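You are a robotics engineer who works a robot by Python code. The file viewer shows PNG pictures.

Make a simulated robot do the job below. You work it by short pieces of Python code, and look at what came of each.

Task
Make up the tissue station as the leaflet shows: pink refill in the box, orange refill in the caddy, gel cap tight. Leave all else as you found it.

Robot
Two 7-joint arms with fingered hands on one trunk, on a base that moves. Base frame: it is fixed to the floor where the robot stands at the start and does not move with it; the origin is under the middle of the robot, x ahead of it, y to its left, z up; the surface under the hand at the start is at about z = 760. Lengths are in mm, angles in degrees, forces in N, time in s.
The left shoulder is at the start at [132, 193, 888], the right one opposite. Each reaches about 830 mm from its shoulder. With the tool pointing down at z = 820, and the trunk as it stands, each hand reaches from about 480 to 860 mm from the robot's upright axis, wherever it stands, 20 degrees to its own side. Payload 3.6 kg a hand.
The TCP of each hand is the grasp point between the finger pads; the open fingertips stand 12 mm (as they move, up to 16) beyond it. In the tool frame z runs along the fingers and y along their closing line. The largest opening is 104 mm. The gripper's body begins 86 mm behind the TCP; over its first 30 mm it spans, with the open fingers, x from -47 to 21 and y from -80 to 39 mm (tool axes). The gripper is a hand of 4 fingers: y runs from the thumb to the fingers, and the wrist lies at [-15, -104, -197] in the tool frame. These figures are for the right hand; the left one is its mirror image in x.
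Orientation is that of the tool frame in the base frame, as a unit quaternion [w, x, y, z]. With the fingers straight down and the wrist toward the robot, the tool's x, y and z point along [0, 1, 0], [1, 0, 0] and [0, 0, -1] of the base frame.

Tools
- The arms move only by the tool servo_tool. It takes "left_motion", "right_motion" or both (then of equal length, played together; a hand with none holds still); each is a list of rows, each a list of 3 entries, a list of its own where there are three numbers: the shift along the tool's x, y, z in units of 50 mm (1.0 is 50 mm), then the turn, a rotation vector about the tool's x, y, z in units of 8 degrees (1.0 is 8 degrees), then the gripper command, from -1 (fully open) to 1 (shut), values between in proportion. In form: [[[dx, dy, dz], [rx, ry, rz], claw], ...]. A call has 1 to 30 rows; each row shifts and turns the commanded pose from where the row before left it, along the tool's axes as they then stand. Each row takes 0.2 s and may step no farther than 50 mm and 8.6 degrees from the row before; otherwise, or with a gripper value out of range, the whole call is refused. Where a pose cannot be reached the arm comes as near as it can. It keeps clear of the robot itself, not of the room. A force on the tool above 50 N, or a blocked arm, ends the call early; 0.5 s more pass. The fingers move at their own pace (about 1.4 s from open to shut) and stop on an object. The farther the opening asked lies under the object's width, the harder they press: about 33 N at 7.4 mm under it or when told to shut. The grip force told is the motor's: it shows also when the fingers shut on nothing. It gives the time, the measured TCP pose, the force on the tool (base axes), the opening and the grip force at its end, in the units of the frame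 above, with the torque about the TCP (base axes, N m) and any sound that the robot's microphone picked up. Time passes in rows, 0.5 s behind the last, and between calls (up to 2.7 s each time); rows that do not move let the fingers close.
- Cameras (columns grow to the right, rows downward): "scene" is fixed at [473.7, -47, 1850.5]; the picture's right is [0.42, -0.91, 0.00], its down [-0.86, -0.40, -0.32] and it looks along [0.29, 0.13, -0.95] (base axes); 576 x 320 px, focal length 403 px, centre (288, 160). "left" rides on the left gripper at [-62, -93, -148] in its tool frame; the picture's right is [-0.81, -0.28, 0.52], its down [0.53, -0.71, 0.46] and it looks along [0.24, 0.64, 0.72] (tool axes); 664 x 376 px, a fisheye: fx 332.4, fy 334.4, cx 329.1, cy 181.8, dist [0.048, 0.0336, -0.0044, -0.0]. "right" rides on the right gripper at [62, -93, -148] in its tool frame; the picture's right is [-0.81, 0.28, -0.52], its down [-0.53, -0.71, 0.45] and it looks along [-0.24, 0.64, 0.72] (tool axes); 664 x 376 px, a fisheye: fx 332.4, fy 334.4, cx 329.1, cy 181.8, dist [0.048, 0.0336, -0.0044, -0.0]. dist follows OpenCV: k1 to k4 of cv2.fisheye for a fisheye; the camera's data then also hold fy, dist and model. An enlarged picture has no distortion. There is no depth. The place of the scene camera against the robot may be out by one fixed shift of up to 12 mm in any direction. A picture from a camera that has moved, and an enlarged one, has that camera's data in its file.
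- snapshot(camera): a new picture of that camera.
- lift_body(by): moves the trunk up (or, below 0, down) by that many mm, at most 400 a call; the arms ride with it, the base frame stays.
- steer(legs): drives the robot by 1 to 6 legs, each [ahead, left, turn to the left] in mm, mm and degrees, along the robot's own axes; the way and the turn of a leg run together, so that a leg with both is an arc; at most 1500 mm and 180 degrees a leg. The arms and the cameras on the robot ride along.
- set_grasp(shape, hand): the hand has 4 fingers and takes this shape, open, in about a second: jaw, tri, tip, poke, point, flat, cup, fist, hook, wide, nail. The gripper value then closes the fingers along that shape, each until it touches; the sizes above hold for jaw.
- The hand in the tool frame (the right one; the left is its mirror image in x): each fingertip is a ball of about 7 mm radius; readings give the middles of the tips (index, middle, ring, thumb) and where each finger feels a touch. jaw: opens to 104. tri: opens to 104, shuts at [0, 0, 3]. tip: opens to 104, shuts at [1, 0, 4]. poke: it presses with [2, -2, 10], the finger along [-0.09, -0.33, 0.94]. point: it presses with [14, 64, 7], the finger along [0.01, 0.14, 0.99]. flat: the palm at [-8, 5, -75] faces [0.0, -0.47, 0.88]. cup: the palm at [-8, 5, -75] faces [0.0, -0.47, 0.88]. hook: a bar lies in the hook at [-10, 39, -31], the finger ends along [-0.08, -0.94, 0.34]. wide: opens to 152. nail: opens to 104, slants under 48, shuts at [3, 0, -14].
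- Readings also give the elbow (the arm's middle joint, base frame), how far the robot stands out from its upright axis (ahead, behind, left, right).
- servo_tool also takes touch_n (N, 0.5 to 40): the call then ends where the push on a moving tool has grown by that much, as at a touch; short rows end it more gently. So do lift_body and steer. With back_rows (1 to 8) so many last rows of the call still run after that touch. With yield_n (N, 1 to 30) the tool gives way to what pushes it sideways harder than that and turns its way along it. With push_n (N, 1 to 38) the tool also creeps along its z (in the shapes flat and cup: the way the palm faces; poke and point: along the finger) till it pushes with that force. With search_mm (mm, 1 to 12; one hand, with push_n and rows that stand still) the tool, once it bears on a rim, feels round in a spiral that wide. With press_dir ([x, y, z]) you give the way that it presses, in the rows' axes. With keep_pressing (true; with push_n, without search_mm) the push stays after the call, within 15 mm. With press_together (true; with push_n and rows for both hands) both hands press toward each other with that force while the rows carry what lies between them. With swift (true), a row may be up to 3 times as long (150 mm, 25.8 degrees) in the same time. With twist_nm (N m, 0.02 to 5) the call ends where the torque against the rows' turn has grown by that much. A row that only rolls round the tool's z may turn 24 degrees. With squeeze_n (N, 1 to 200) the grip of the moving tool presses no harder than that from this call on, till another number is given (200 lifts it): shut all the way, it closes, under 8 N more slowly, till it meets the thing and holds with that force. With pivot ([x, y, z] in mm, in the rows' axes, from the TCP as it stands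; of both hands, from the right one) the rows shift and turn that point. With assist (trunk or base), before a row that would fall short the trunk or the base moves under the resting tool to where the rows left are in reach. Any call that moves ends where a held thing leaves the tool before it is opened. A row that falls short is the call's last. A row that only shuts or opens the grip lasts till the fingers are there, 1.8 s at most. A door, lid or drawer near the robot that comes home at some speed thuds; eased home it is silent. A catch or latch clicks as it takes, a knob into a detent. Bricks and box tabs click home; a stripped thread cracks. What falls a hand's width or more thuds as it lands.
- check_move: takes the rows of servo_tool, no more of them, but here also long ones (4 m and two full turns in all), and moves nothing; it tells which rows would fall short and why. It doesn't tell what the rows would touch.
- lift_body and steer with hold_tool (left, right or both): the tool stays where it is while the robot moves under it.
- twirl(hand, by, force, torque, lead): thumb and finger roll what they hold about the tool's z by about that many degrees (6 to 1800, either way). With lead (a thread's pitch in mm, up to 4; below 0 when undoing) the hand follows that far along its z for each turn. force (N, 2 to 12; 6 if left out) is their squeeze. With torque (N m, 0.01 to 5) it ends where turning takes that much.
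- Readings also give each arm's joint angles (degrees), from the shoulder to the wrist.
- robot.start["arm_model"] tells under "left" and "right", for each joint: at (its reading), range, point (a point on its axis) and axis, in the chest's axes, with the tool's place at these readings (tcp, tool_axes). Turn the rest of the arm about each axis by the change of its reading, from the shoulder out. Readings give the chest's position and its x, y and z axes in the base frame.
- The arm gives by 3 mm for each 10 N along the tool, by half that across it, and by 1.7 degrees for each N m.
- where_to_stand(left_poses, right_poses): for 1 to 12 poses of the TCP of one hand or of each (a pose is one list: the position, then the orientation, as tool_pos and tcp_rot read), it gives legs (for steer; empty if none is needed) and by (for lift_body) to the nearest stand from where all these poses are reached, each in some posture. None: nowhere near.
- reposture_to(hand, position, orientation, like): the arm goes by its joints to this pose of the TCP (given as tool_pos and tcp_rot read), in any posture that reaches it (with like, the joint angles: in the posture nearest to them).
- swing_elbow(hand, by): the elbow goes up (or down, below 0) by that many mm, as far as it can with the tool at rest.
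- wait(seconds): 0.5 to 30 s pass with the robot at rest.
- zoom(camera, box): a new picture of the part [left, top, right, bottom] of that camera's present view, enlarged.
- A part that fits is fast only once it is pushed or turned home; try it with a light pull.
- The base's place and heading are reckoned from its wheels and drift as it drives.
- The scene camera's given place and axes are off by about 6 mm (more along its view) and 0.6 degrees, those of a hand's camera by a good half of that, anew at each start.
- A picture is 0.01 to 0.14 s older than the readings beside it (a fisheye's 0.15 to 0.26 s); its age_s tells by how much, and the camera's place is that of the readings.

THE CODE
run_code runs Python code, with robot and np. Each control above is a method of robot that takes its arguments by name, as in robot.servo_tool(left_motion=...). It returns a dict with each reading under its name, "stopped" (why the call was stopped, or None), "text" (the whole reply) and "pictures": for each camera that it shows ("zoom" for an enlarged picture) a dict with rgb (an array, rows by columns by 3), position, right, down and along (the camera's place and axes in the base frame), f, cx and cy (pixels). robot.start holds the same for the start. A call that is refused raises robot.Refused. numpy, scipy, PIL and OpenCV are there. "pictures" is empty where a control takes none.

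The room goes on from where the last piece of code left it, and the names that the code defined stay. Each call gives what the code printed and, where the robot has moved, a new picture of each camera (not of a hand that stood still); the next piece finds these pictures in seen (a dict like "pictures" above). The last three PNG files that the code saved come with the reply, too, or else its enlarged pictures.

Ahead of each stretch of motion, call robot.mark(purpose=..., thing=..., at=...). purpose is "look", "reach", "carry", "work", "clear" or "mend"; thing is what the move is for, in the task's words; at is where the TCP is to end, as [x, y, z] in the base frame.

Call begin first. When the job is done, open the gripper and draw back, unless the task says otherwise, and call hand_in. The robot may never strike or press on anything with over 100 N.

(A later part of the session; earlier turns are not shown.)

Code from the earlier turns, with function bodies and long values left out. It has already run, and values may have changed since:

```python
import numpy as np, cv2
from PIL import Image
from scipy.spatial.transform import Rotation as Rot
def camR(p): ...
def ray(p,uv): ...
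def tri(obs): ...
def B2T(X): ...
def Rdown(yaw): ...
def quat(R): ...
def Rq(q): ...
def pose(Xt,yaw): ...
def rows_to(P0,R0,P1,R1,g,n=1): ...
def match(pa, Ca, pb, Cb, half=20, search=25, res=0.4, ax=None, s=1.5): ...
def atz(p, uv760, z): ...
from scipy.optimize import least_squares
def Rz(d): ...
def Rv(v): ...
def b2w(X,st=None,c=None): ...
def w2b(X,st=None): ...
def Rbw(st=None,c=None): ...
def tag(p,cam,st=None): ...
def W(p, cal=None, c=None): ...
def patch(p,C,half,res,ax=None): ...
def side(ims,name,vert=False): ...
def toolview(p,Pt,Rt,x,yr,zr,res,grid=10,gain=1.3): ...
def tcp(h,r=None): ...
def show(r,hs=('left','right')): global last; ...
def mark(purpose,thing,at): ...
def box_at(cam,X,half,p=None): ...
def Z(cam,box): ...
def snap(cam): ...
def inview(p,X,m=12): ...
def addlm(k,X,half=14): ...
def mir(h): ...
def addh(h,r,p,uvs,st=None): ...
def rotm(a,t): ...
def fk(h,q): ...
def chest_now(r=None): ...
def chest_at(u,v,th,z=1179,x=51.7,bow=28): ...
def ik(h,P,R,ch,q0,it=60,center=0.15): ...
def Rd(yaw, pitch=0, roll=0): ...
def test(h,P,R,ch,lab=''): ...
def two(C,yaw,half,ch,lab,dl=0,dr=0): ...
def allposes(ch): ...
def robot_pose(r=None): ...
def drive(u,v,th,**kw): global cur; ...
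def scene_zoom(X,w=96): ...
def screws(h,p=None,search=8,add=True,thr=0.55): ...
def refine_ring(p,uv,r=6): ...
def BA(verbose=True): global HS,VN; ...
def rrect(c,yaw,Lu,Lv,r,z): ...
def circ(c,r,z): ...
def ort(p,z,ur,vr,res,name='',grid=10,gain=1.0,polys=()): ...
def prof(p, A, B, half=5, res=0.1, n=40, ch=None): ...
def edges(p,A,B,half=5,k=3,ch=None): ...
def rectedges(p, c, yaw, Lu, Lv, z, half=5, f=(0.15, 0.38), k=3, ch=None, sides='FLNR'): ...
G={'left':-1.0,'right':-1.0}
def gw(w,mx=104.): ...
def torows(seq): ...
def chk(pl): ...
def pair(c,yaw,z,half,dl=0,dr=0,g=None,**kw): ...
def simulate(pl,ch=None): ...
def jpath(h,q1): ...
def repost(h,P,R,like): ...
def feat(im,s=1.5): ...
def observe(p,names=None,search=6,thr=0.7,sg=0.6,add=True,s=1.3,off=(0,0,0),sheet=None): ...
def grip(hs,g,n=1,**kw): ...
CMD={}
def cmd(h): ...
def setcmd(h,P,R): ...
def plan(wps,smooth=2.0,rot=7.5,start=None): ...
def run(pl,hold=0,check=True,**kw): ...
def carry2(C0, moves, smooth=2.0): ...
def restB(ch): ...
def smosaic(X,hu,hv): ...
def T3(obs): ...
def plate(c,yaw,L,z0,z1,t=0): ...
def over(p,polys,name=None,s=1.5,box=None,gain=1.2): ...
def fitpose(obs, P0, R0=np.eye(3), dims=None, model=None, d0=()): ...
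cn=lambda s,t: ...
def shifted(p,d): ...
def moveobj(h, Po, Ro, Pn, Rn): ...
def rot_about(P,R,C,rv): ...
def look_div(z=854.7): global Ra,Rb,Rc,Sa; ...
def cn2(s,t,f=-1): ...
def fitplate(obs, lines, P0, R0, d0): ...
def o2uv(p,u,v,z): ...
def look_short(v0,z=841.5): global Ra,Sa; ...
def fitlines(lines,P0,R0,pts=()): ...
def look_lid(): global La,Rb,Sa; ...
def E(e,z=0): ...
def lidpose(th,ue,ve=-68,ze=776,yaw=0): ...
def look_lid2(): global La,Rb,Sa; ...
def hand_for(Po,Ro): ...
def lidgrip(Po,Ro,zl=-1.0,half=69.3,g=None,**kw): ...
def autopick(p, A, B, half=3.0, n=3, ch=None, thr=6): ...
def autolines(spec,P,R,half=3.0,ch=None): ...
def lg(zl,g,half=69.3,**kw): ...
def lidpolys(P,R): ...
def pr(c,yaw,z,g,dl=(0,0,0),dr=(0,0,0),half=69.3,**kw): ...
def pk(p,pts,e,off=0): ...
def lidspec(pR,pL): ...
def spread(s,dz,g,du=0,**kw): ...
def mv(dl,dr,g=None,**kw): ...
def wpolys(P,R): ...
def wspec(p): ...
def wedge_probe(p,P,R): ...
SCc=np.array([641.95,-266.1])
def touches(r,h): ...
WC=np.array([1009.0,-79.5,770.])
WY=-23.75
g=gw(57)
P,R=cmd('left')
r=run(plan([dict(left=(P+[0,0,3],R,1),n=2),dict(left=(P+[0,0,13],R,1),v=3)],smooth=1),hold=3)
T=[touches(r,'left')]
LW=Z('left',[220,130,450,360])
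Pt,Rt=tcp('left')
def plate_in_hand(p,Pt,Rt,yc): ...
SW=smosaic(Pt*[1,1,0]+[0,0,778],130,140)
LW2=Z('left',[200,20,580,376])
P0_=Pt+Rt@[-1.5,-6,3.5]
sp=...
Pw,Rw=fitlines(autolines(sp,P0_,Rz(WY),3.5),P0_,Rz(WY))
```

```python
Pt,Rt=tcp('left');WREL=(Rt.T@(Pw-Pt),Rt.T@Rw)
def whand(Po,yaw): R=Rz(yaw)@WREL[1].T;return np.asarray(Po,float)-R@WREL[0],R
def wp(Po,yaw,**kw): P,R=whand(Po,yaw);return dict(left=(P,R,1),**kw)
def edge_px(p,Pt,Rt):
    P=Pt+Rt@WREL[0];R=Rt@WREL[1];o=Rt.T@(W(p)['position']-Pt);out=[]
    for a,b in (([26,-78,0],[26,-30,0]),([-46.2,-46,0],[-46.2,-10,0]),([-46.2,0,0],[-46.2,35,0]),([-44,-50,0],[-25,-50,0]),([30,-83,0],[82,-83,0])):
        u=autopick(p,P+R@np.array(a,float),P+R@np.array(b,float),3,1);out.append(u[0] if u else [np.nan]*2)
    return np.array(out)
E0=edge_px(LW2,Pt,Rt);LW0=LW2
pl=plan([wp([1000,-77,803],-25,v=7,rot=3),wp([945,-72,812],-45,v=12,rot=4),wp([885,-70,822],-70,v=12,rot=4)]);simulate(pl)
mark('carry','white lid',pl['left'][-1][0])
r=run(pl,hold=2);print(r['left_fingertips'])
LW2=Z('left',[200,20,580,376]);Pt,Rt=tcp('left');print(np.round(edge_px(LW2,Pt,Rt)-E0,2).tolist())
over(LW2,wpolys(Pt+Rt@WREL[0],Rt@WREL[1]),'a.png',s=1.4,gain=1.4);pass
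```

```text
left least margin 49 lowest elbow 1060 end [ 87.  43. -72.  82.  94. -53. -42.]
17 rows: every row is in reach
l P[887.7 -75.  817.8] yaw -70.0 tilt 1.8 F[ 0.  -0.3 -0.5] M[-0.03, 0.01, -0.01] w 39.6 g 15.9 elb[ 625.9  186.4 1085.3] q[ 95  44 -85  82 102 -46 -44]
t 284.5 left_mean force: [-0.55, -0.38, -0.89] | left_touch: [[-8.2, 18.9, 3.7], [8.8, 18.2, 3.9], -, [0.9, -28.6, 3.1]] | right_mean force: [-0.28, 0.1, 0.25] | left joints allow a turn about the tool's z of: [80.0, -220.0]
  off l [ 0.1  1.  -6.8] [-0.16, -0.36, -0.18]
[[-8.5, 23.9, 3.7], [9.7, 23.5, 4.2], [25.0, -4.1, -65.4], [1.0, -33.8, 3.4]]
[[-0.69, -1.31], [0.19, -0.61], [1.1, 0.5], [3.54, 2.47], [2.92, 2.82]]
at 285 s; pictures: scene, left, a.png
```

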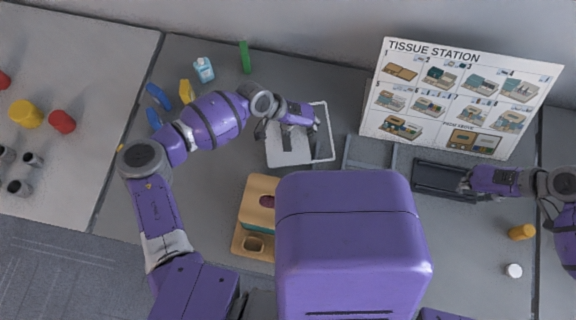

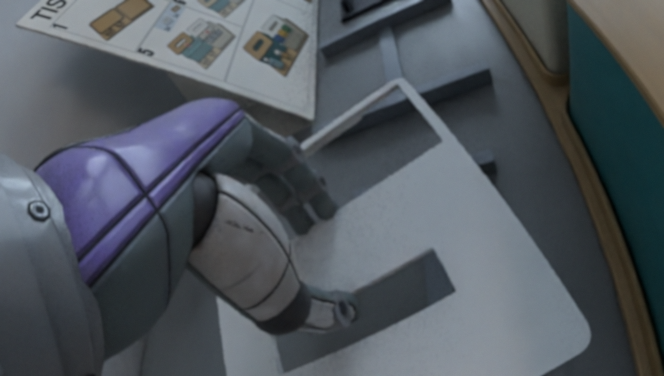

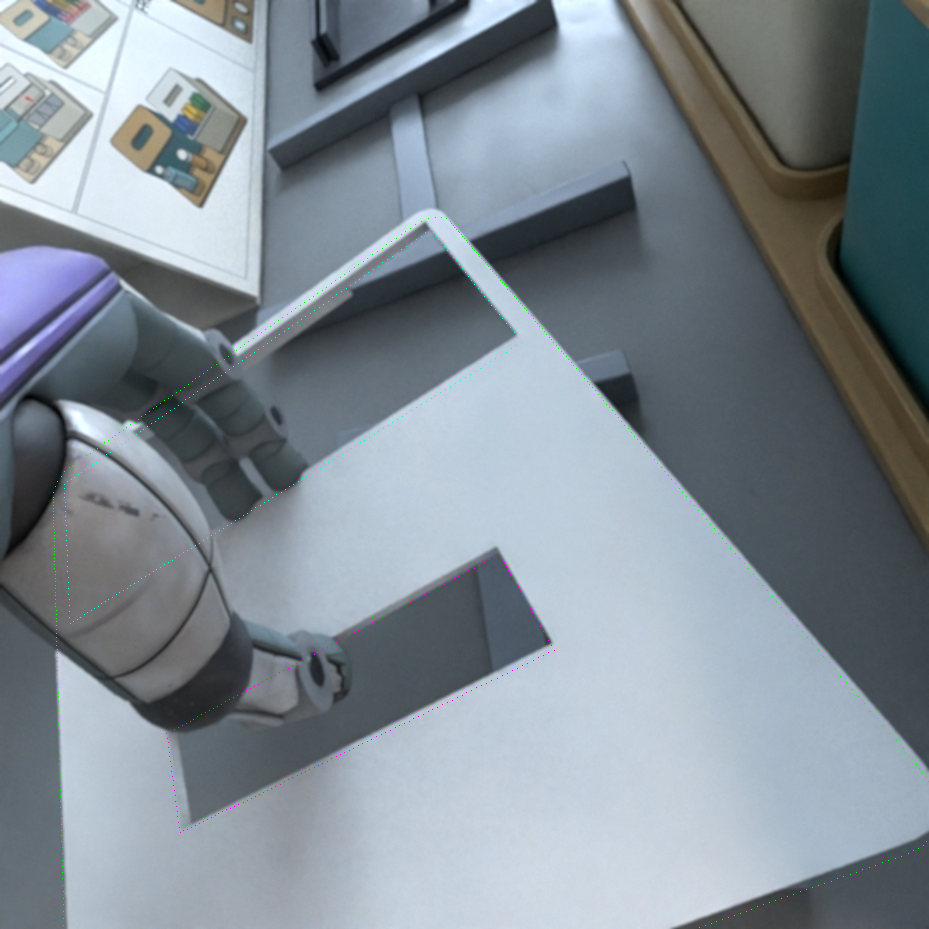

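```python
def campose(p):
    # tool pose that belongs to this hand picture
    Rc=camR(p);pos=np.asarray(p['position'],float)
    sx=-1 if p['cam']=='left' else 1
    return pos,Rc
def lsp(p): return [(p,[26,-78,0],[26,-20,0],4),(p,[-46.2,-46,0],[-46.2,35,0],4),(p,[30,-83,0],[82,-83,0],2),(p,[-44,-50,0],[-25,-50,0],1),(p,[92.3,-75,0],[92.3,-20,0],3),(p,[-40,-89.15,-1],[80,-89.15,-1],4),(p,[-60,89.15,0],[-35,89.15,0],2),(p,[-92.3,-70,-1],[-92.3,-30,-1],2)]
def same_cam(p,ref):
    q=dict(p)
    for k_ in ('position','right','down','along','st'): q[k_]=ref[k_]
    return q
A=same_cam(LW2,LW0)
Pa,Ra=fitlines(autolines(lsp(LW0),Pw,Rw,2.5),Pw,Rw);Pb,Rb_=fitlines(autolines(lsp(A),Pw,Rw,2.5),Pw,Rw)
print(Ra.T@(Pb-Pa),np.round(np.degrees(Rot.from_matrix(Ra.T@Rb_).as_rotvec()),2).tolist())
a=np.asarray(LW0['rgb']).astype(float).mean(2);b=np.asarray(LW2['rgb']).astype(float).mean(2)
Image.fromarray(np.stack([a,b,b],-1).clip(0,255).astype('uint8')).resize((1328,1328),Image.BICUBIC).save('a.png')
```

```text
pos [1005.   -77.1  777.3] zyx [-24.01, -0.14, 0.29] res [-0.1 -0.  -0.   0.1 -0.  -0.   0.   0.  -0.2 -0.3 -0.1 -0.  -0.   0.1  0.1  0.1  0.1  0.2  0. ]
pos [1004.8  -77.3  777.3] zyx [-23.63, -0.44, -0.2] res [-0.1 -0.   0.  -0.   0.   0.   0.   0.  -0.2 -0.2 -0.1 -0.1  0.1  0.1  0.1  0.2  0.1  0.2  0. ]
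[-0.1 -0.4  0. ] [-0.49, -0.3, 0.37]
at 285 s; pictures: a.png
```

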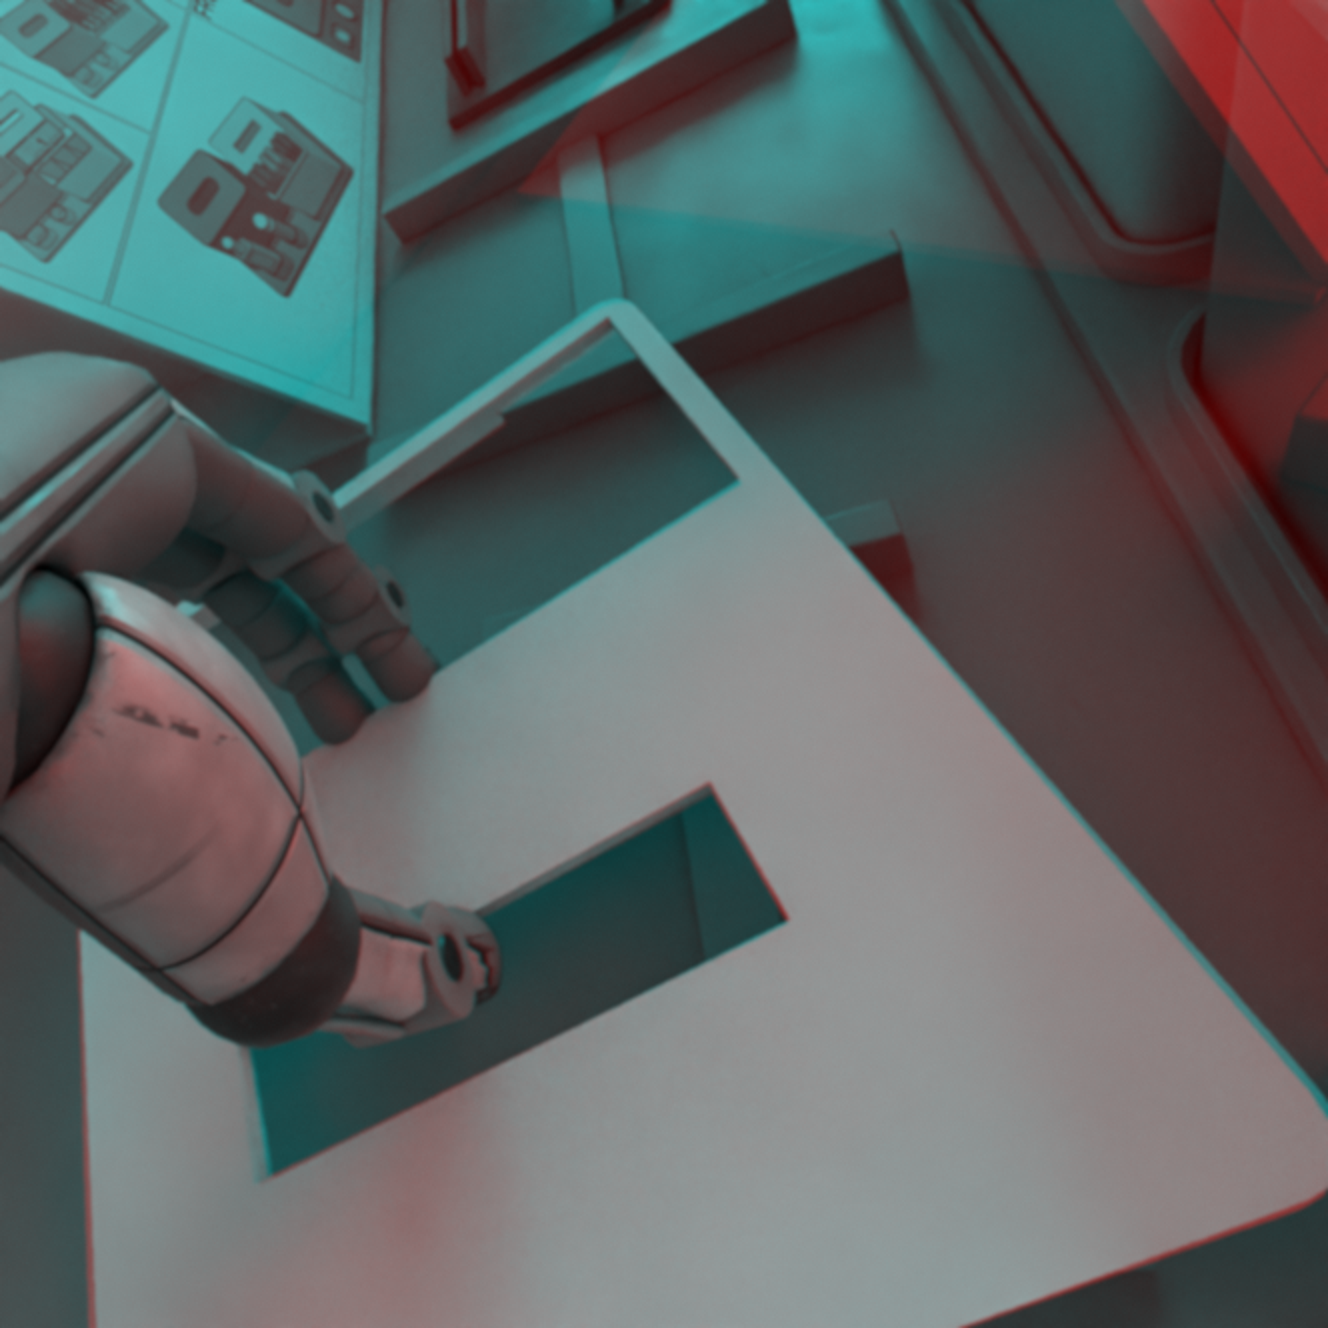

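```python
CMD.pop('left',None)
Pt0=Pt;Rt0=Rt
D_=Ra.T@Rb_;WREL=(WREL[0]+WREL[1]@(Ra.T@(Pb-Pa)),WREL[1]@D_)
pl=plan([wp([872,-76,858],-78,v=10,rot=3),wp([845,-92,890],-92,v=12,rot=4),wp([760,-160,896],-128,v=14,rot=4.5),wp([660,-250,894],-172,v=14,rot=4.5),wp([SCc[0],SCc[1],886],-179.3,v=8,rot=3),wp([SCc[0],SCc[1],873],-179.3,v=6)]);simulate(pl)
mark('carry','white lid',pl['left'][-1][0])
r=run(pl,hold=2);print(r['left_fingertips'])
```

```text
left least margin 23 lowest elbow 1076 end [101.   8. -91.  94. 112. -90. -93.]
34 rows: every row is in reach
l P[ 633.8 -266.7  874.8] yaw -179.6 tilt 1.1 F[-0.8 -0.6 -1.1] M[-0.03, 0.05, 0.0] w 39.6 g 15.7 elb[ 700.1    2.9 1086.5] q[101   8 -91  95 111 -90 -93]
t 292.2 left_mean force: [0.36, -0.07, -0.38] | left_touch: [[-9.0, 20.1, 3.3], [9.1, 19.2, 4.1], -, [0.6, -29.0, 2.9]] | right_mean force: [-0.06, 0.23, -0.31] | left joints allow a turn about the tool's z of: [110.0, -170.0]
  off l [-1.6  0.1 -0.7] [-0.22, -0.09, -0.17]
[[-8.5, 23.9, 3.7], [9.7, 23.5, 4.2], [25.0, -4.1, -65.4], [1.0, -33.8, 3.4]]
at 292 s; pictures: scene, left
```

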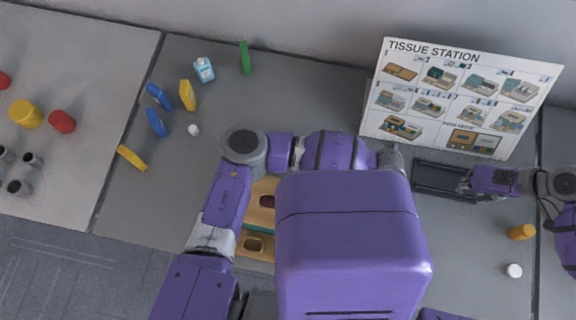

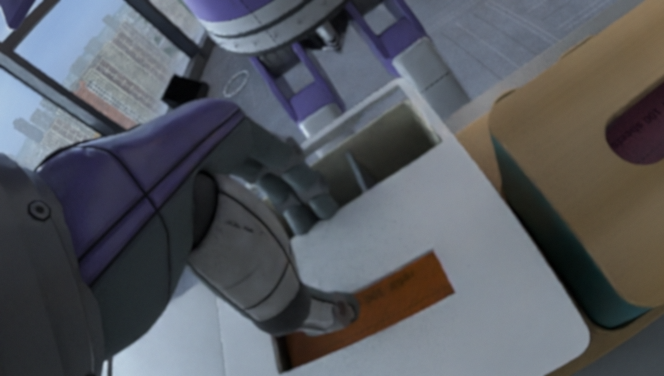

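```python
Pt,Rt=tcp('left');Pw=Pt+Rt@WREL[0];Rw=Rt@WREL[1];print(Pw,Rot.from_matrix(Rw).as_euler('ZYX',degrees=True))
cadp=[rrect(SCc,0.72,184.3,178.3,9,854.7),rrect(SCc,0.72,178.5,172.5,6,854.7)]
LW2=Z('left',[200,20,600,376]);RW=Z('right',[80,0,320,170])
over(LW2,wpolys(Pw,Rw)+cadp,'a.png',s=1.8,gain=1.5);over(RW,wpolys(Pw,Rw)+cadp,'b.png',s=1.8,gain=1.2);pass
```

```text
[ 640.3 -266.   872.3] [-179.5    0.1    0.2]
at 292 s; pictures: a.png, b.png
```

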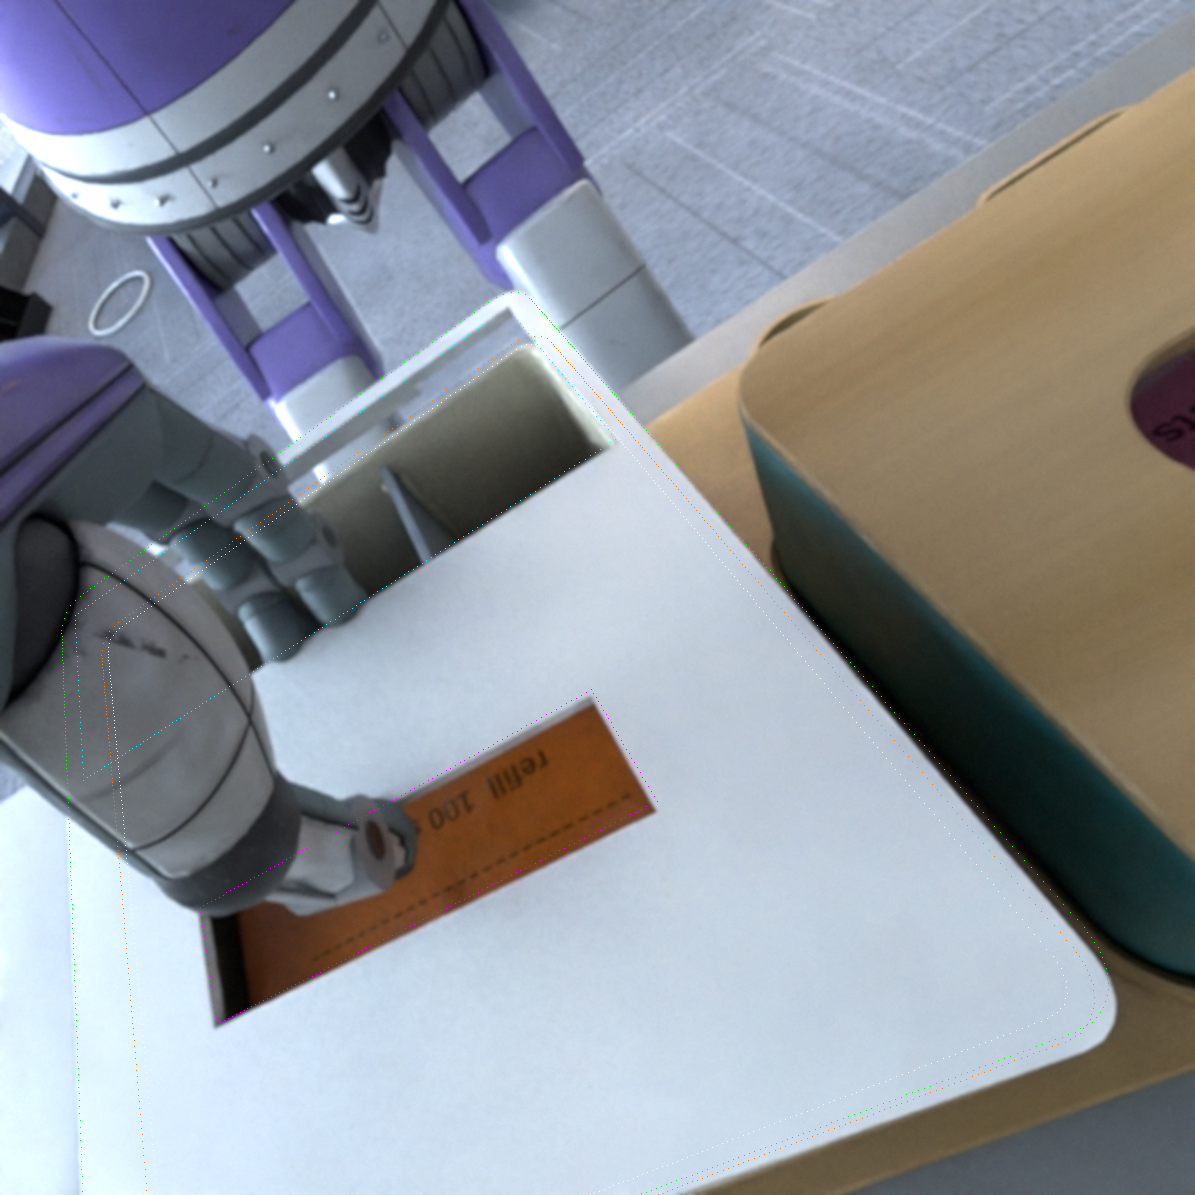

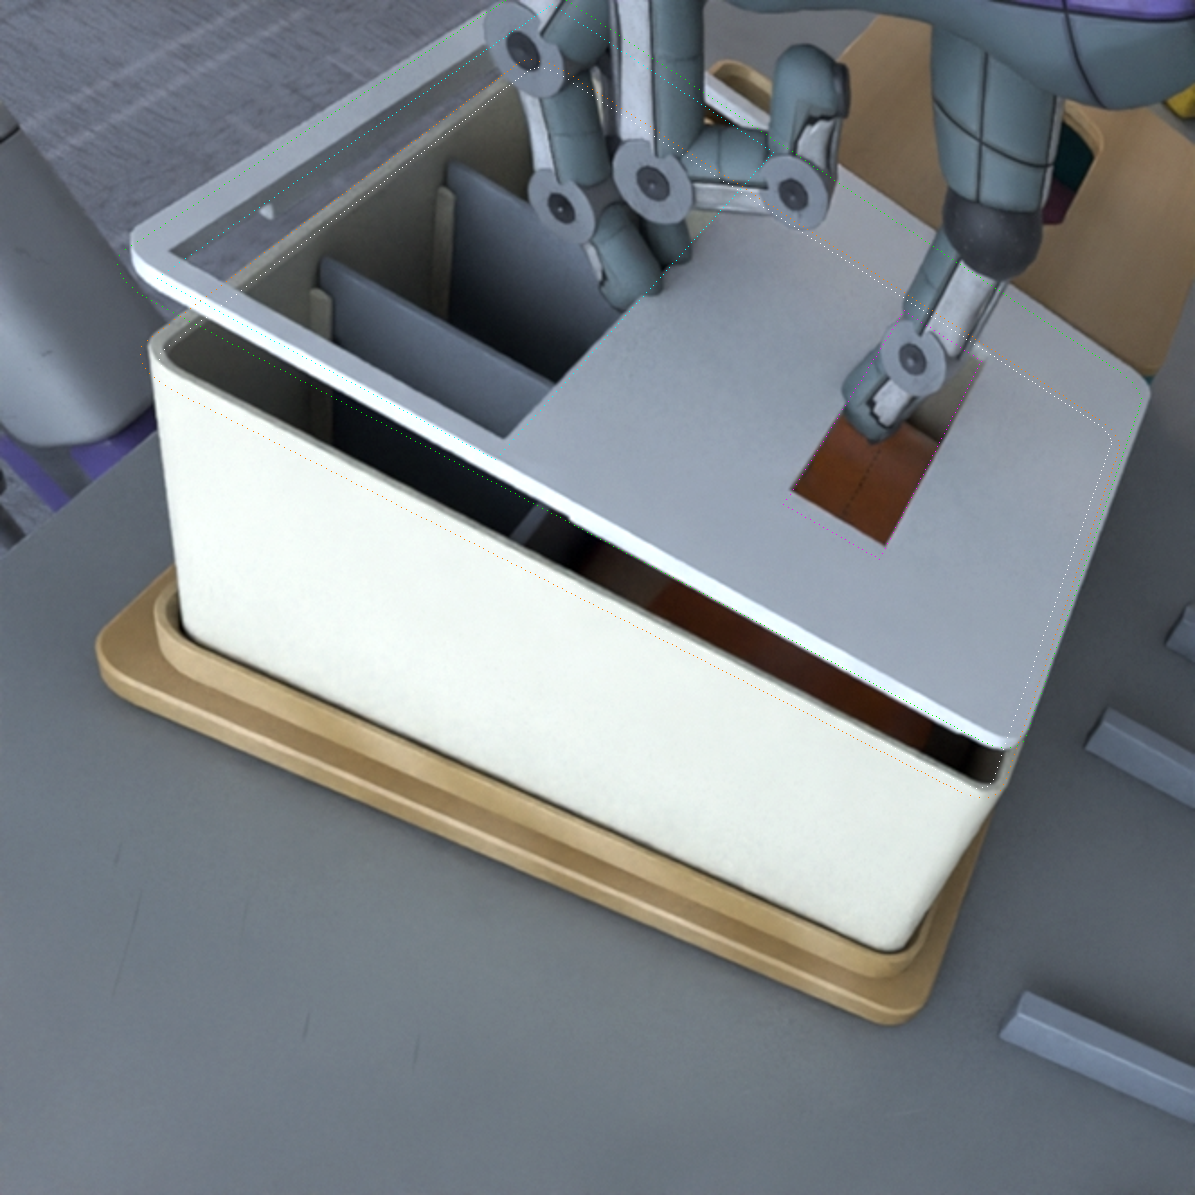

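```python
k=1/1.8
def ln(x0,y0,x1,y1,z=0): return ([x0,y0,z],[x1,y1,z])
# lid frame: +x window side (toward the robot), +y = right side of the caddy
lid=[]
lid+=pk(RW,[(250,173),(400,72)],ln(92.3,-80,92.3,80))+pk(RW,[(1125,460),(1075,598),(1035,708)],ln(-92.3,-80,-92.3,80))
lid+=pk(RW,[(200,305),(400,420),(520,490),(900,698),(960,730)],ln(-80,89.15,80,89.15,-3))+pk(RW,[(880,191),(1050,310),(1110,352)],ln(-80,-89.15,80,-89.15))
lid+=pk(RW,[(250,290),(450,405)],ln(30,83,80,83))+pk(RW,[(540,398),(600,331)],ln(26,-80,26,80))+pk(RW,[(910,502),(930,460)],ln(-46.2,-40,-46.2,40))+pk(RW,[(840,517)],ln(-40,50,-25,50))
Pr_,Rr_=fitlines(lid,Pw,Rw)
rsp=[(RW,[92.3,0,0],[92.3,75,0],3),(RW,[-92.3,-70,0],[-92.3,70,0],3),(RW,[30,89.15,-3],[80,89.15,-3],2),(RW,[-80,89.15,-3],[-55,89.15,-3],1),(RW,[-80,-89.15,0],[-60,-89.15,0],1),(RW,[-20,-89.15,0],[0,-89.15,0],1),(RW,[30,83,0],[80,83,0],2),(RW,[26,30,0],[26,78,0],2),(RW,[-46.2,10,0],[-46.2,45,0],2),(RW,[-44,50,0],[-25,50,0],1)]
Pr_,Rr_=fitlines(autolines(rsp,Pr_,Rr_,1.5),Pr_,Rr_)
Pl_w,Rl_w=fitlines(autolines(lsp(LW2),Pw+[1,0,0],Rw,3.5),Pw,Rw)
print('caddy by right cam');rectedges(RW,SCc,0.72,184.3,178.3,854.7,sides='RN',half=7)
print('caddy by left cam')
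for a,b in (([549,-255,854.7],[549,-190,854.7]),([560,-178,854.7],[590,-177.6,854.7])): print(edges(LW2,np.array(a),np.array(b),7,4))
over(RW,wpolys(Pr_,Rr_)+cadp,'b.png',s=2.4,gain=1.0,box=(40,0,664,470));over(LW2,wpolys(Pl_w,Rl_w)+cadp,'a.png',s=5,gain=1.2,box=(150,140,400,340));pass
```

```text
pos [ 641.3 -260.1  873.1] zyx [179.18, -0.25, -0.41] res [-1.4 -0.4  0.7 -0.3 -0.9  0.2 -0.5 -1.1 -0.5 -0.3  0.   0.   0.   0.9  0.6  0.6  1.2 -0.2  0.5  0.7]
pos [ 641.2 -263.1  875. ] zyx [179.7, -0.99, -0.23] res [ 0.  -0.  -0.2 -0.6  0.2 -0.3  0.2 -0.1 -0.1 -0.1  0.2  0.2  0.6]
pos [ 641.6 -266.4  872.9] zyx [179.99, 0.23, -0.4] res [-0.2  0.   0.   0.1 -0.1 -0.   0.   0.1 -0.4 -0.   0.1  0.   0.   0.2  0.1 -0.  -0. ]
caddy by right cam
  N ccw end [(-3.6, 16), (-1.9, 29), (0.1, -34)] cw end [(-3.7, 12), (-2.2, 29), (-0.1, -32)]
  R ccw end [(-5.7, 74), (-3.6, 67), (-2.2, -3)] cw end [(-6.1, 99), (-4.0, 73), (-0.4, 0)]
caddy by left cam
[(-4.1, 14), (-1.8, -4), (-0.1, 2), (5.6, -6)]
[(-6.5, 22), (-5.6, 26), (-4.4, -7), (3.8, -33)]
at 292 s; pictures: b.png, a.png
```

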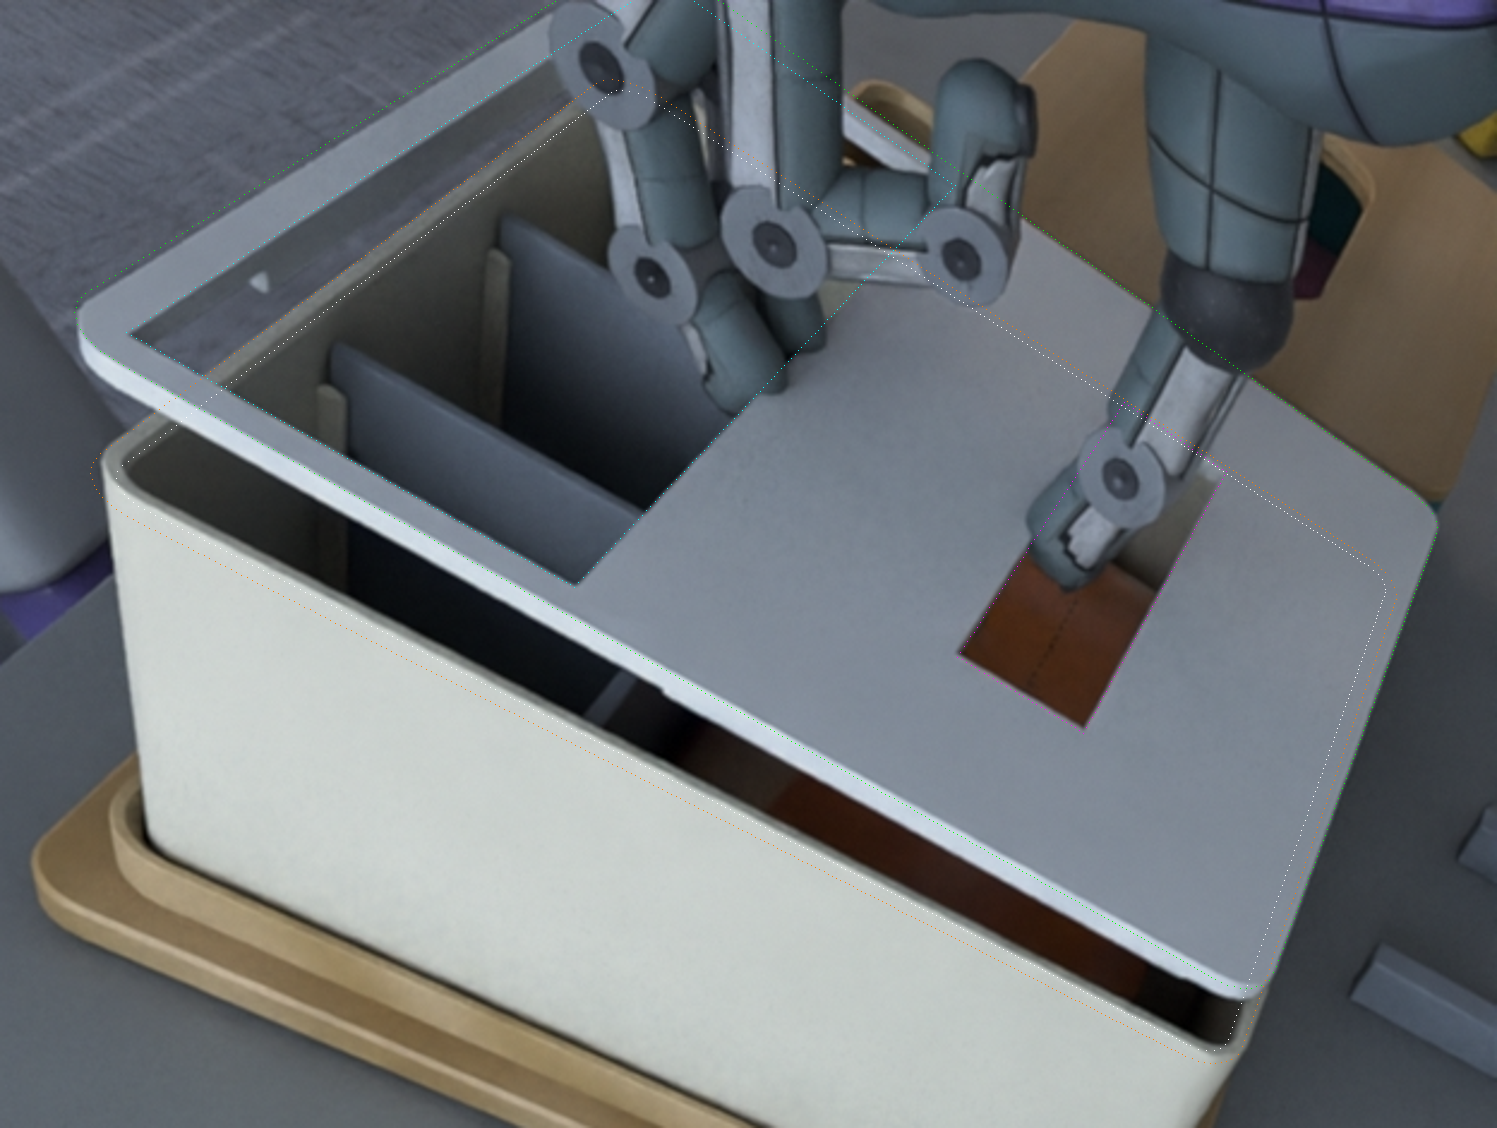

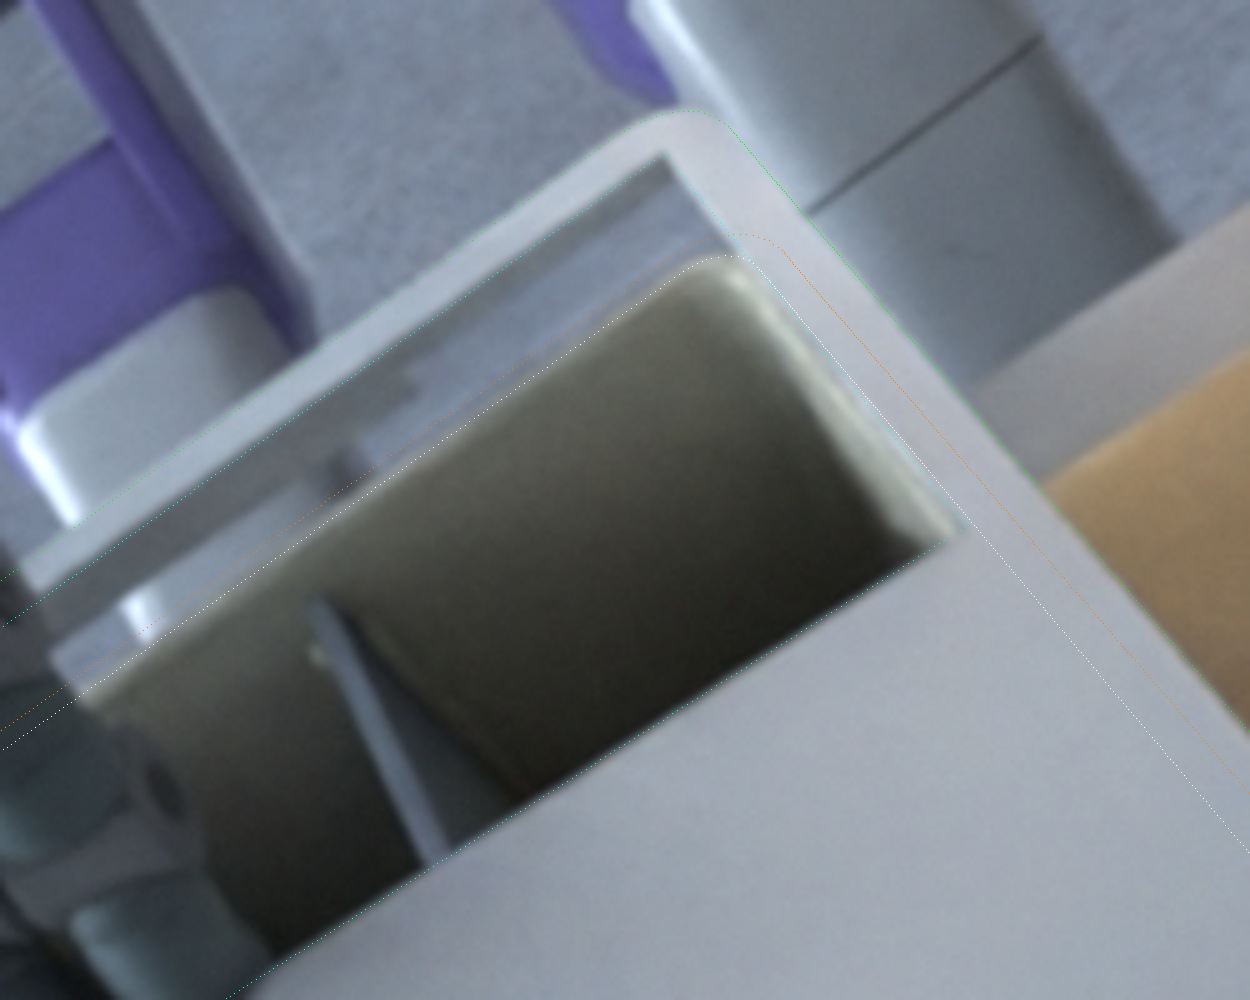

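```python
RW2=Z('right',[235,85,305,155]);RW3=Z('right',[95,10,165,80])
side([over(RW3,cadp,s=1.3,gain=1.0),over(RW2,cadp,s=1.3,gain=1.0)],'a.png')
def relfit(obs,T0):
    # obs: (pic, uv, a, b, (P,R) of the reference as that camera sees it)
    def f(x):
        R=Rv(x[3:6])@T0[1];out=[]
        for p,uv,a,b,(Pf,Rf) in obs:
            q=W(p);A=Pf+Rf@(x[:3]+R@np.array(a,float));n=np.cross(Rf@R@(np.array(b,float)-a),ray(q,uv));out.append((A-q['position'])@n/np.linalg.norm(n))
        return np.array(out+[x[3]*0.4,x[4]*0.4])
    r=least_squares(f,np.concatenate([T0[0],np.zeros(3)]),loss='soft_l1');print('rel',r.x[:3],np.round(r.x[3:],2).tolist(),'res',r.fun);return r.x[:3],Rv(r.x[3:6])@T0[1]
FR=(Pr_,Rr_);FL=(Pl_w,Rl_w);ob=[]
def add(p,F,a,b,Pc,Rc,half,n):
    for uv in autopick(p,Pc+Rc@np.array(a,float),Pc+Rc@np.array(b,float),half,n): ob.append((p,uv,a,b,F))
Rc=Rz(180.72);Pc=np.array([641.95,-263.0,854.7])
add(RW,FR,[75,86.3,0],[-65,86.3,0],Pc,Rc,1.0,5)      # right wall, inner edge
add(RW,FR,[92.15,60,0],[92.15,-20,0],Pc,Rc,1.0,3)    # front wall, outer edge
Pc2=np.array([645.6,-268.8,854.7])
add(LW2,FL,[92.15,-75,0],[92.15,-10,0],Pc2,Rc,1.2,3)
add(LW2,FL,[80,-86.3,0],[55,-86.3,0],Pc2,Rc,1.2,2)
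print(len(ob));Tr=relfit(ob,(np.array([0,0,-18.]),np.eye(3)))
```

```text
12
rel [ -2.5   2.4 -18.8] [0.83, 0.48, 1.2] res [ 0.  -0.  -0.  -0.1  0.   0.  -0.1 -0.  -0.  -0.  -0.   0.   0.3  0.2]
at 292 s; pictures: a.png
```

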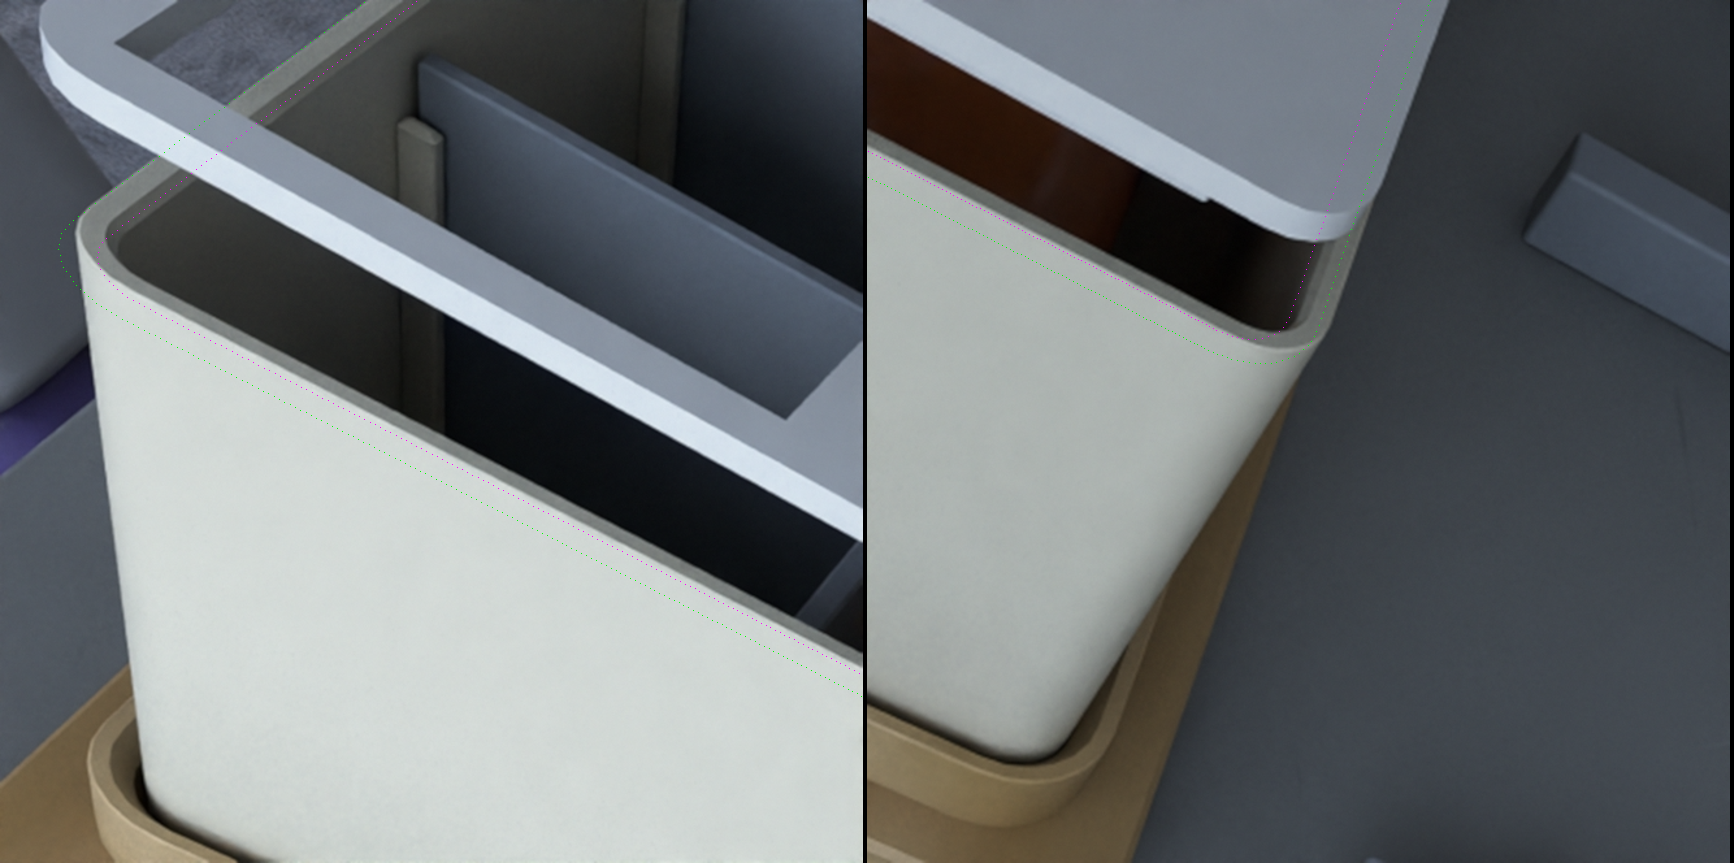

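```python
ob+=[(RW2,((x-867)/1.3,y/1.3),[-92.15,80,0],[-92.15,0,0],FR) for x,y in ((1345,283),(1362,236))]
Tr=relfit(ob,Tr)
CMD.pop('left',None);P,R=cmd('left')
Pn=Pl_w+Rl_w@[Tr[0][0],Tr[0][1],0]+[0,0,-8.5];Rn=Rz(1.0)@Rl_w
Ph,Rh=moveobj('left',Pl_w,Rl_w,Pn,Rn);print(Ph-P)
mark('carry','white lid',Ph)
r=run(plan([dict(left=(Ph,Rh,1),v=3)]),hold=4,touch_n=4)
def wmeas(guess,gap):
    global LW2,RW,Pr_,Rr_,Pl_w,Rl_w,ob,FR,FL,Tr
    LW2=Z('left',[200,20,600,376]);RW=Z('right',[80,0,320,170])
    Pn,Rn=guess
    Pl_w,Rl_w=fitlines(autolines(lsp(LW2),Pn,Rn,2.5),Pn,Rn)
    rs=[(RW,)+s[1:] for s in rsp]
    Pr_,Rr_=fitlines(autolines(rs,Pl_w+[-0.4,3.3,2.1],Rz(-0.3)@Rv([0,1.2,0])@Rl_w,1.8),Pl_w+[-0.4,3.3,2.1],Rl_w)
wmeas((Pn,Rn),0)
over(RW,wpolys(Pr_,Rr_),'b.png',s=2.4,gain=1.0,box=(40,0,664,470));over(LW2,wpolys(Pl_w,Rl_w)+cadp,'a.png',s=5,gain=1.2,box=(150,140,400,340));pass
```

```text
rel [ -1.8   1.9 -19.7] [0.22, -0.08, 0.19] res [-0.1 -0.1 -0.1 -0.1  0.1  0.2  0.1  0.2  0.1  0.1  0.1  0.2 -0.2 -0.   0.1 -0. ]
[ 1.8 -2.1 -8.5]
5 rows: every row is in reach
l P[ 636.  -269.5  866. ] yaw -178.4 tilt 0.7 F[-0.3 -0.4 -1.3] M[-0.0, 0.03, -0.01] w 39.6 g 16.2 elb[ 700.3    5.  1082. ] q[100   8 -91  94 110 -89 -92]
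t 294.2 left_mean force: [-0.3, 0.14, -0.67] | left_touch: [[-8.9, 18.5, 4.4], [9.1, 19.2, 4.6], -, [1.4, -28.7, 2.9]] | right_mean force: [0.04, -0.22, -0.12] | left joints allow a turn about the tool's z of: [110.0, -170.0]
  off l [ 0.4 -0.7 -0.3] [0.31, -0.35, 0.22]
pos [ 644.5 -267.9  864.7] zyx [-178.88, 0.27, -0.23] res [-0.1 -0.  -0.1  0.  -0.1 -0.   0.1  0.2 -0.5 -0.4 -0.1 -0.1  0.   0.1  0.1  0.2  0.3  0.3  0.1 -0. ]
pos [ 643.4 -264.2  866. ] zyx [-179.48, -0.19, -0.4] res [-0.1 -0.  -0.1  0.2 -0.  -0.4 -0.7  0.2 -0.2  0.2  0.   0.1  0.   0.2  0.1  0.5]
at 294 s; pictures: scene, left, b.png, a.png
```

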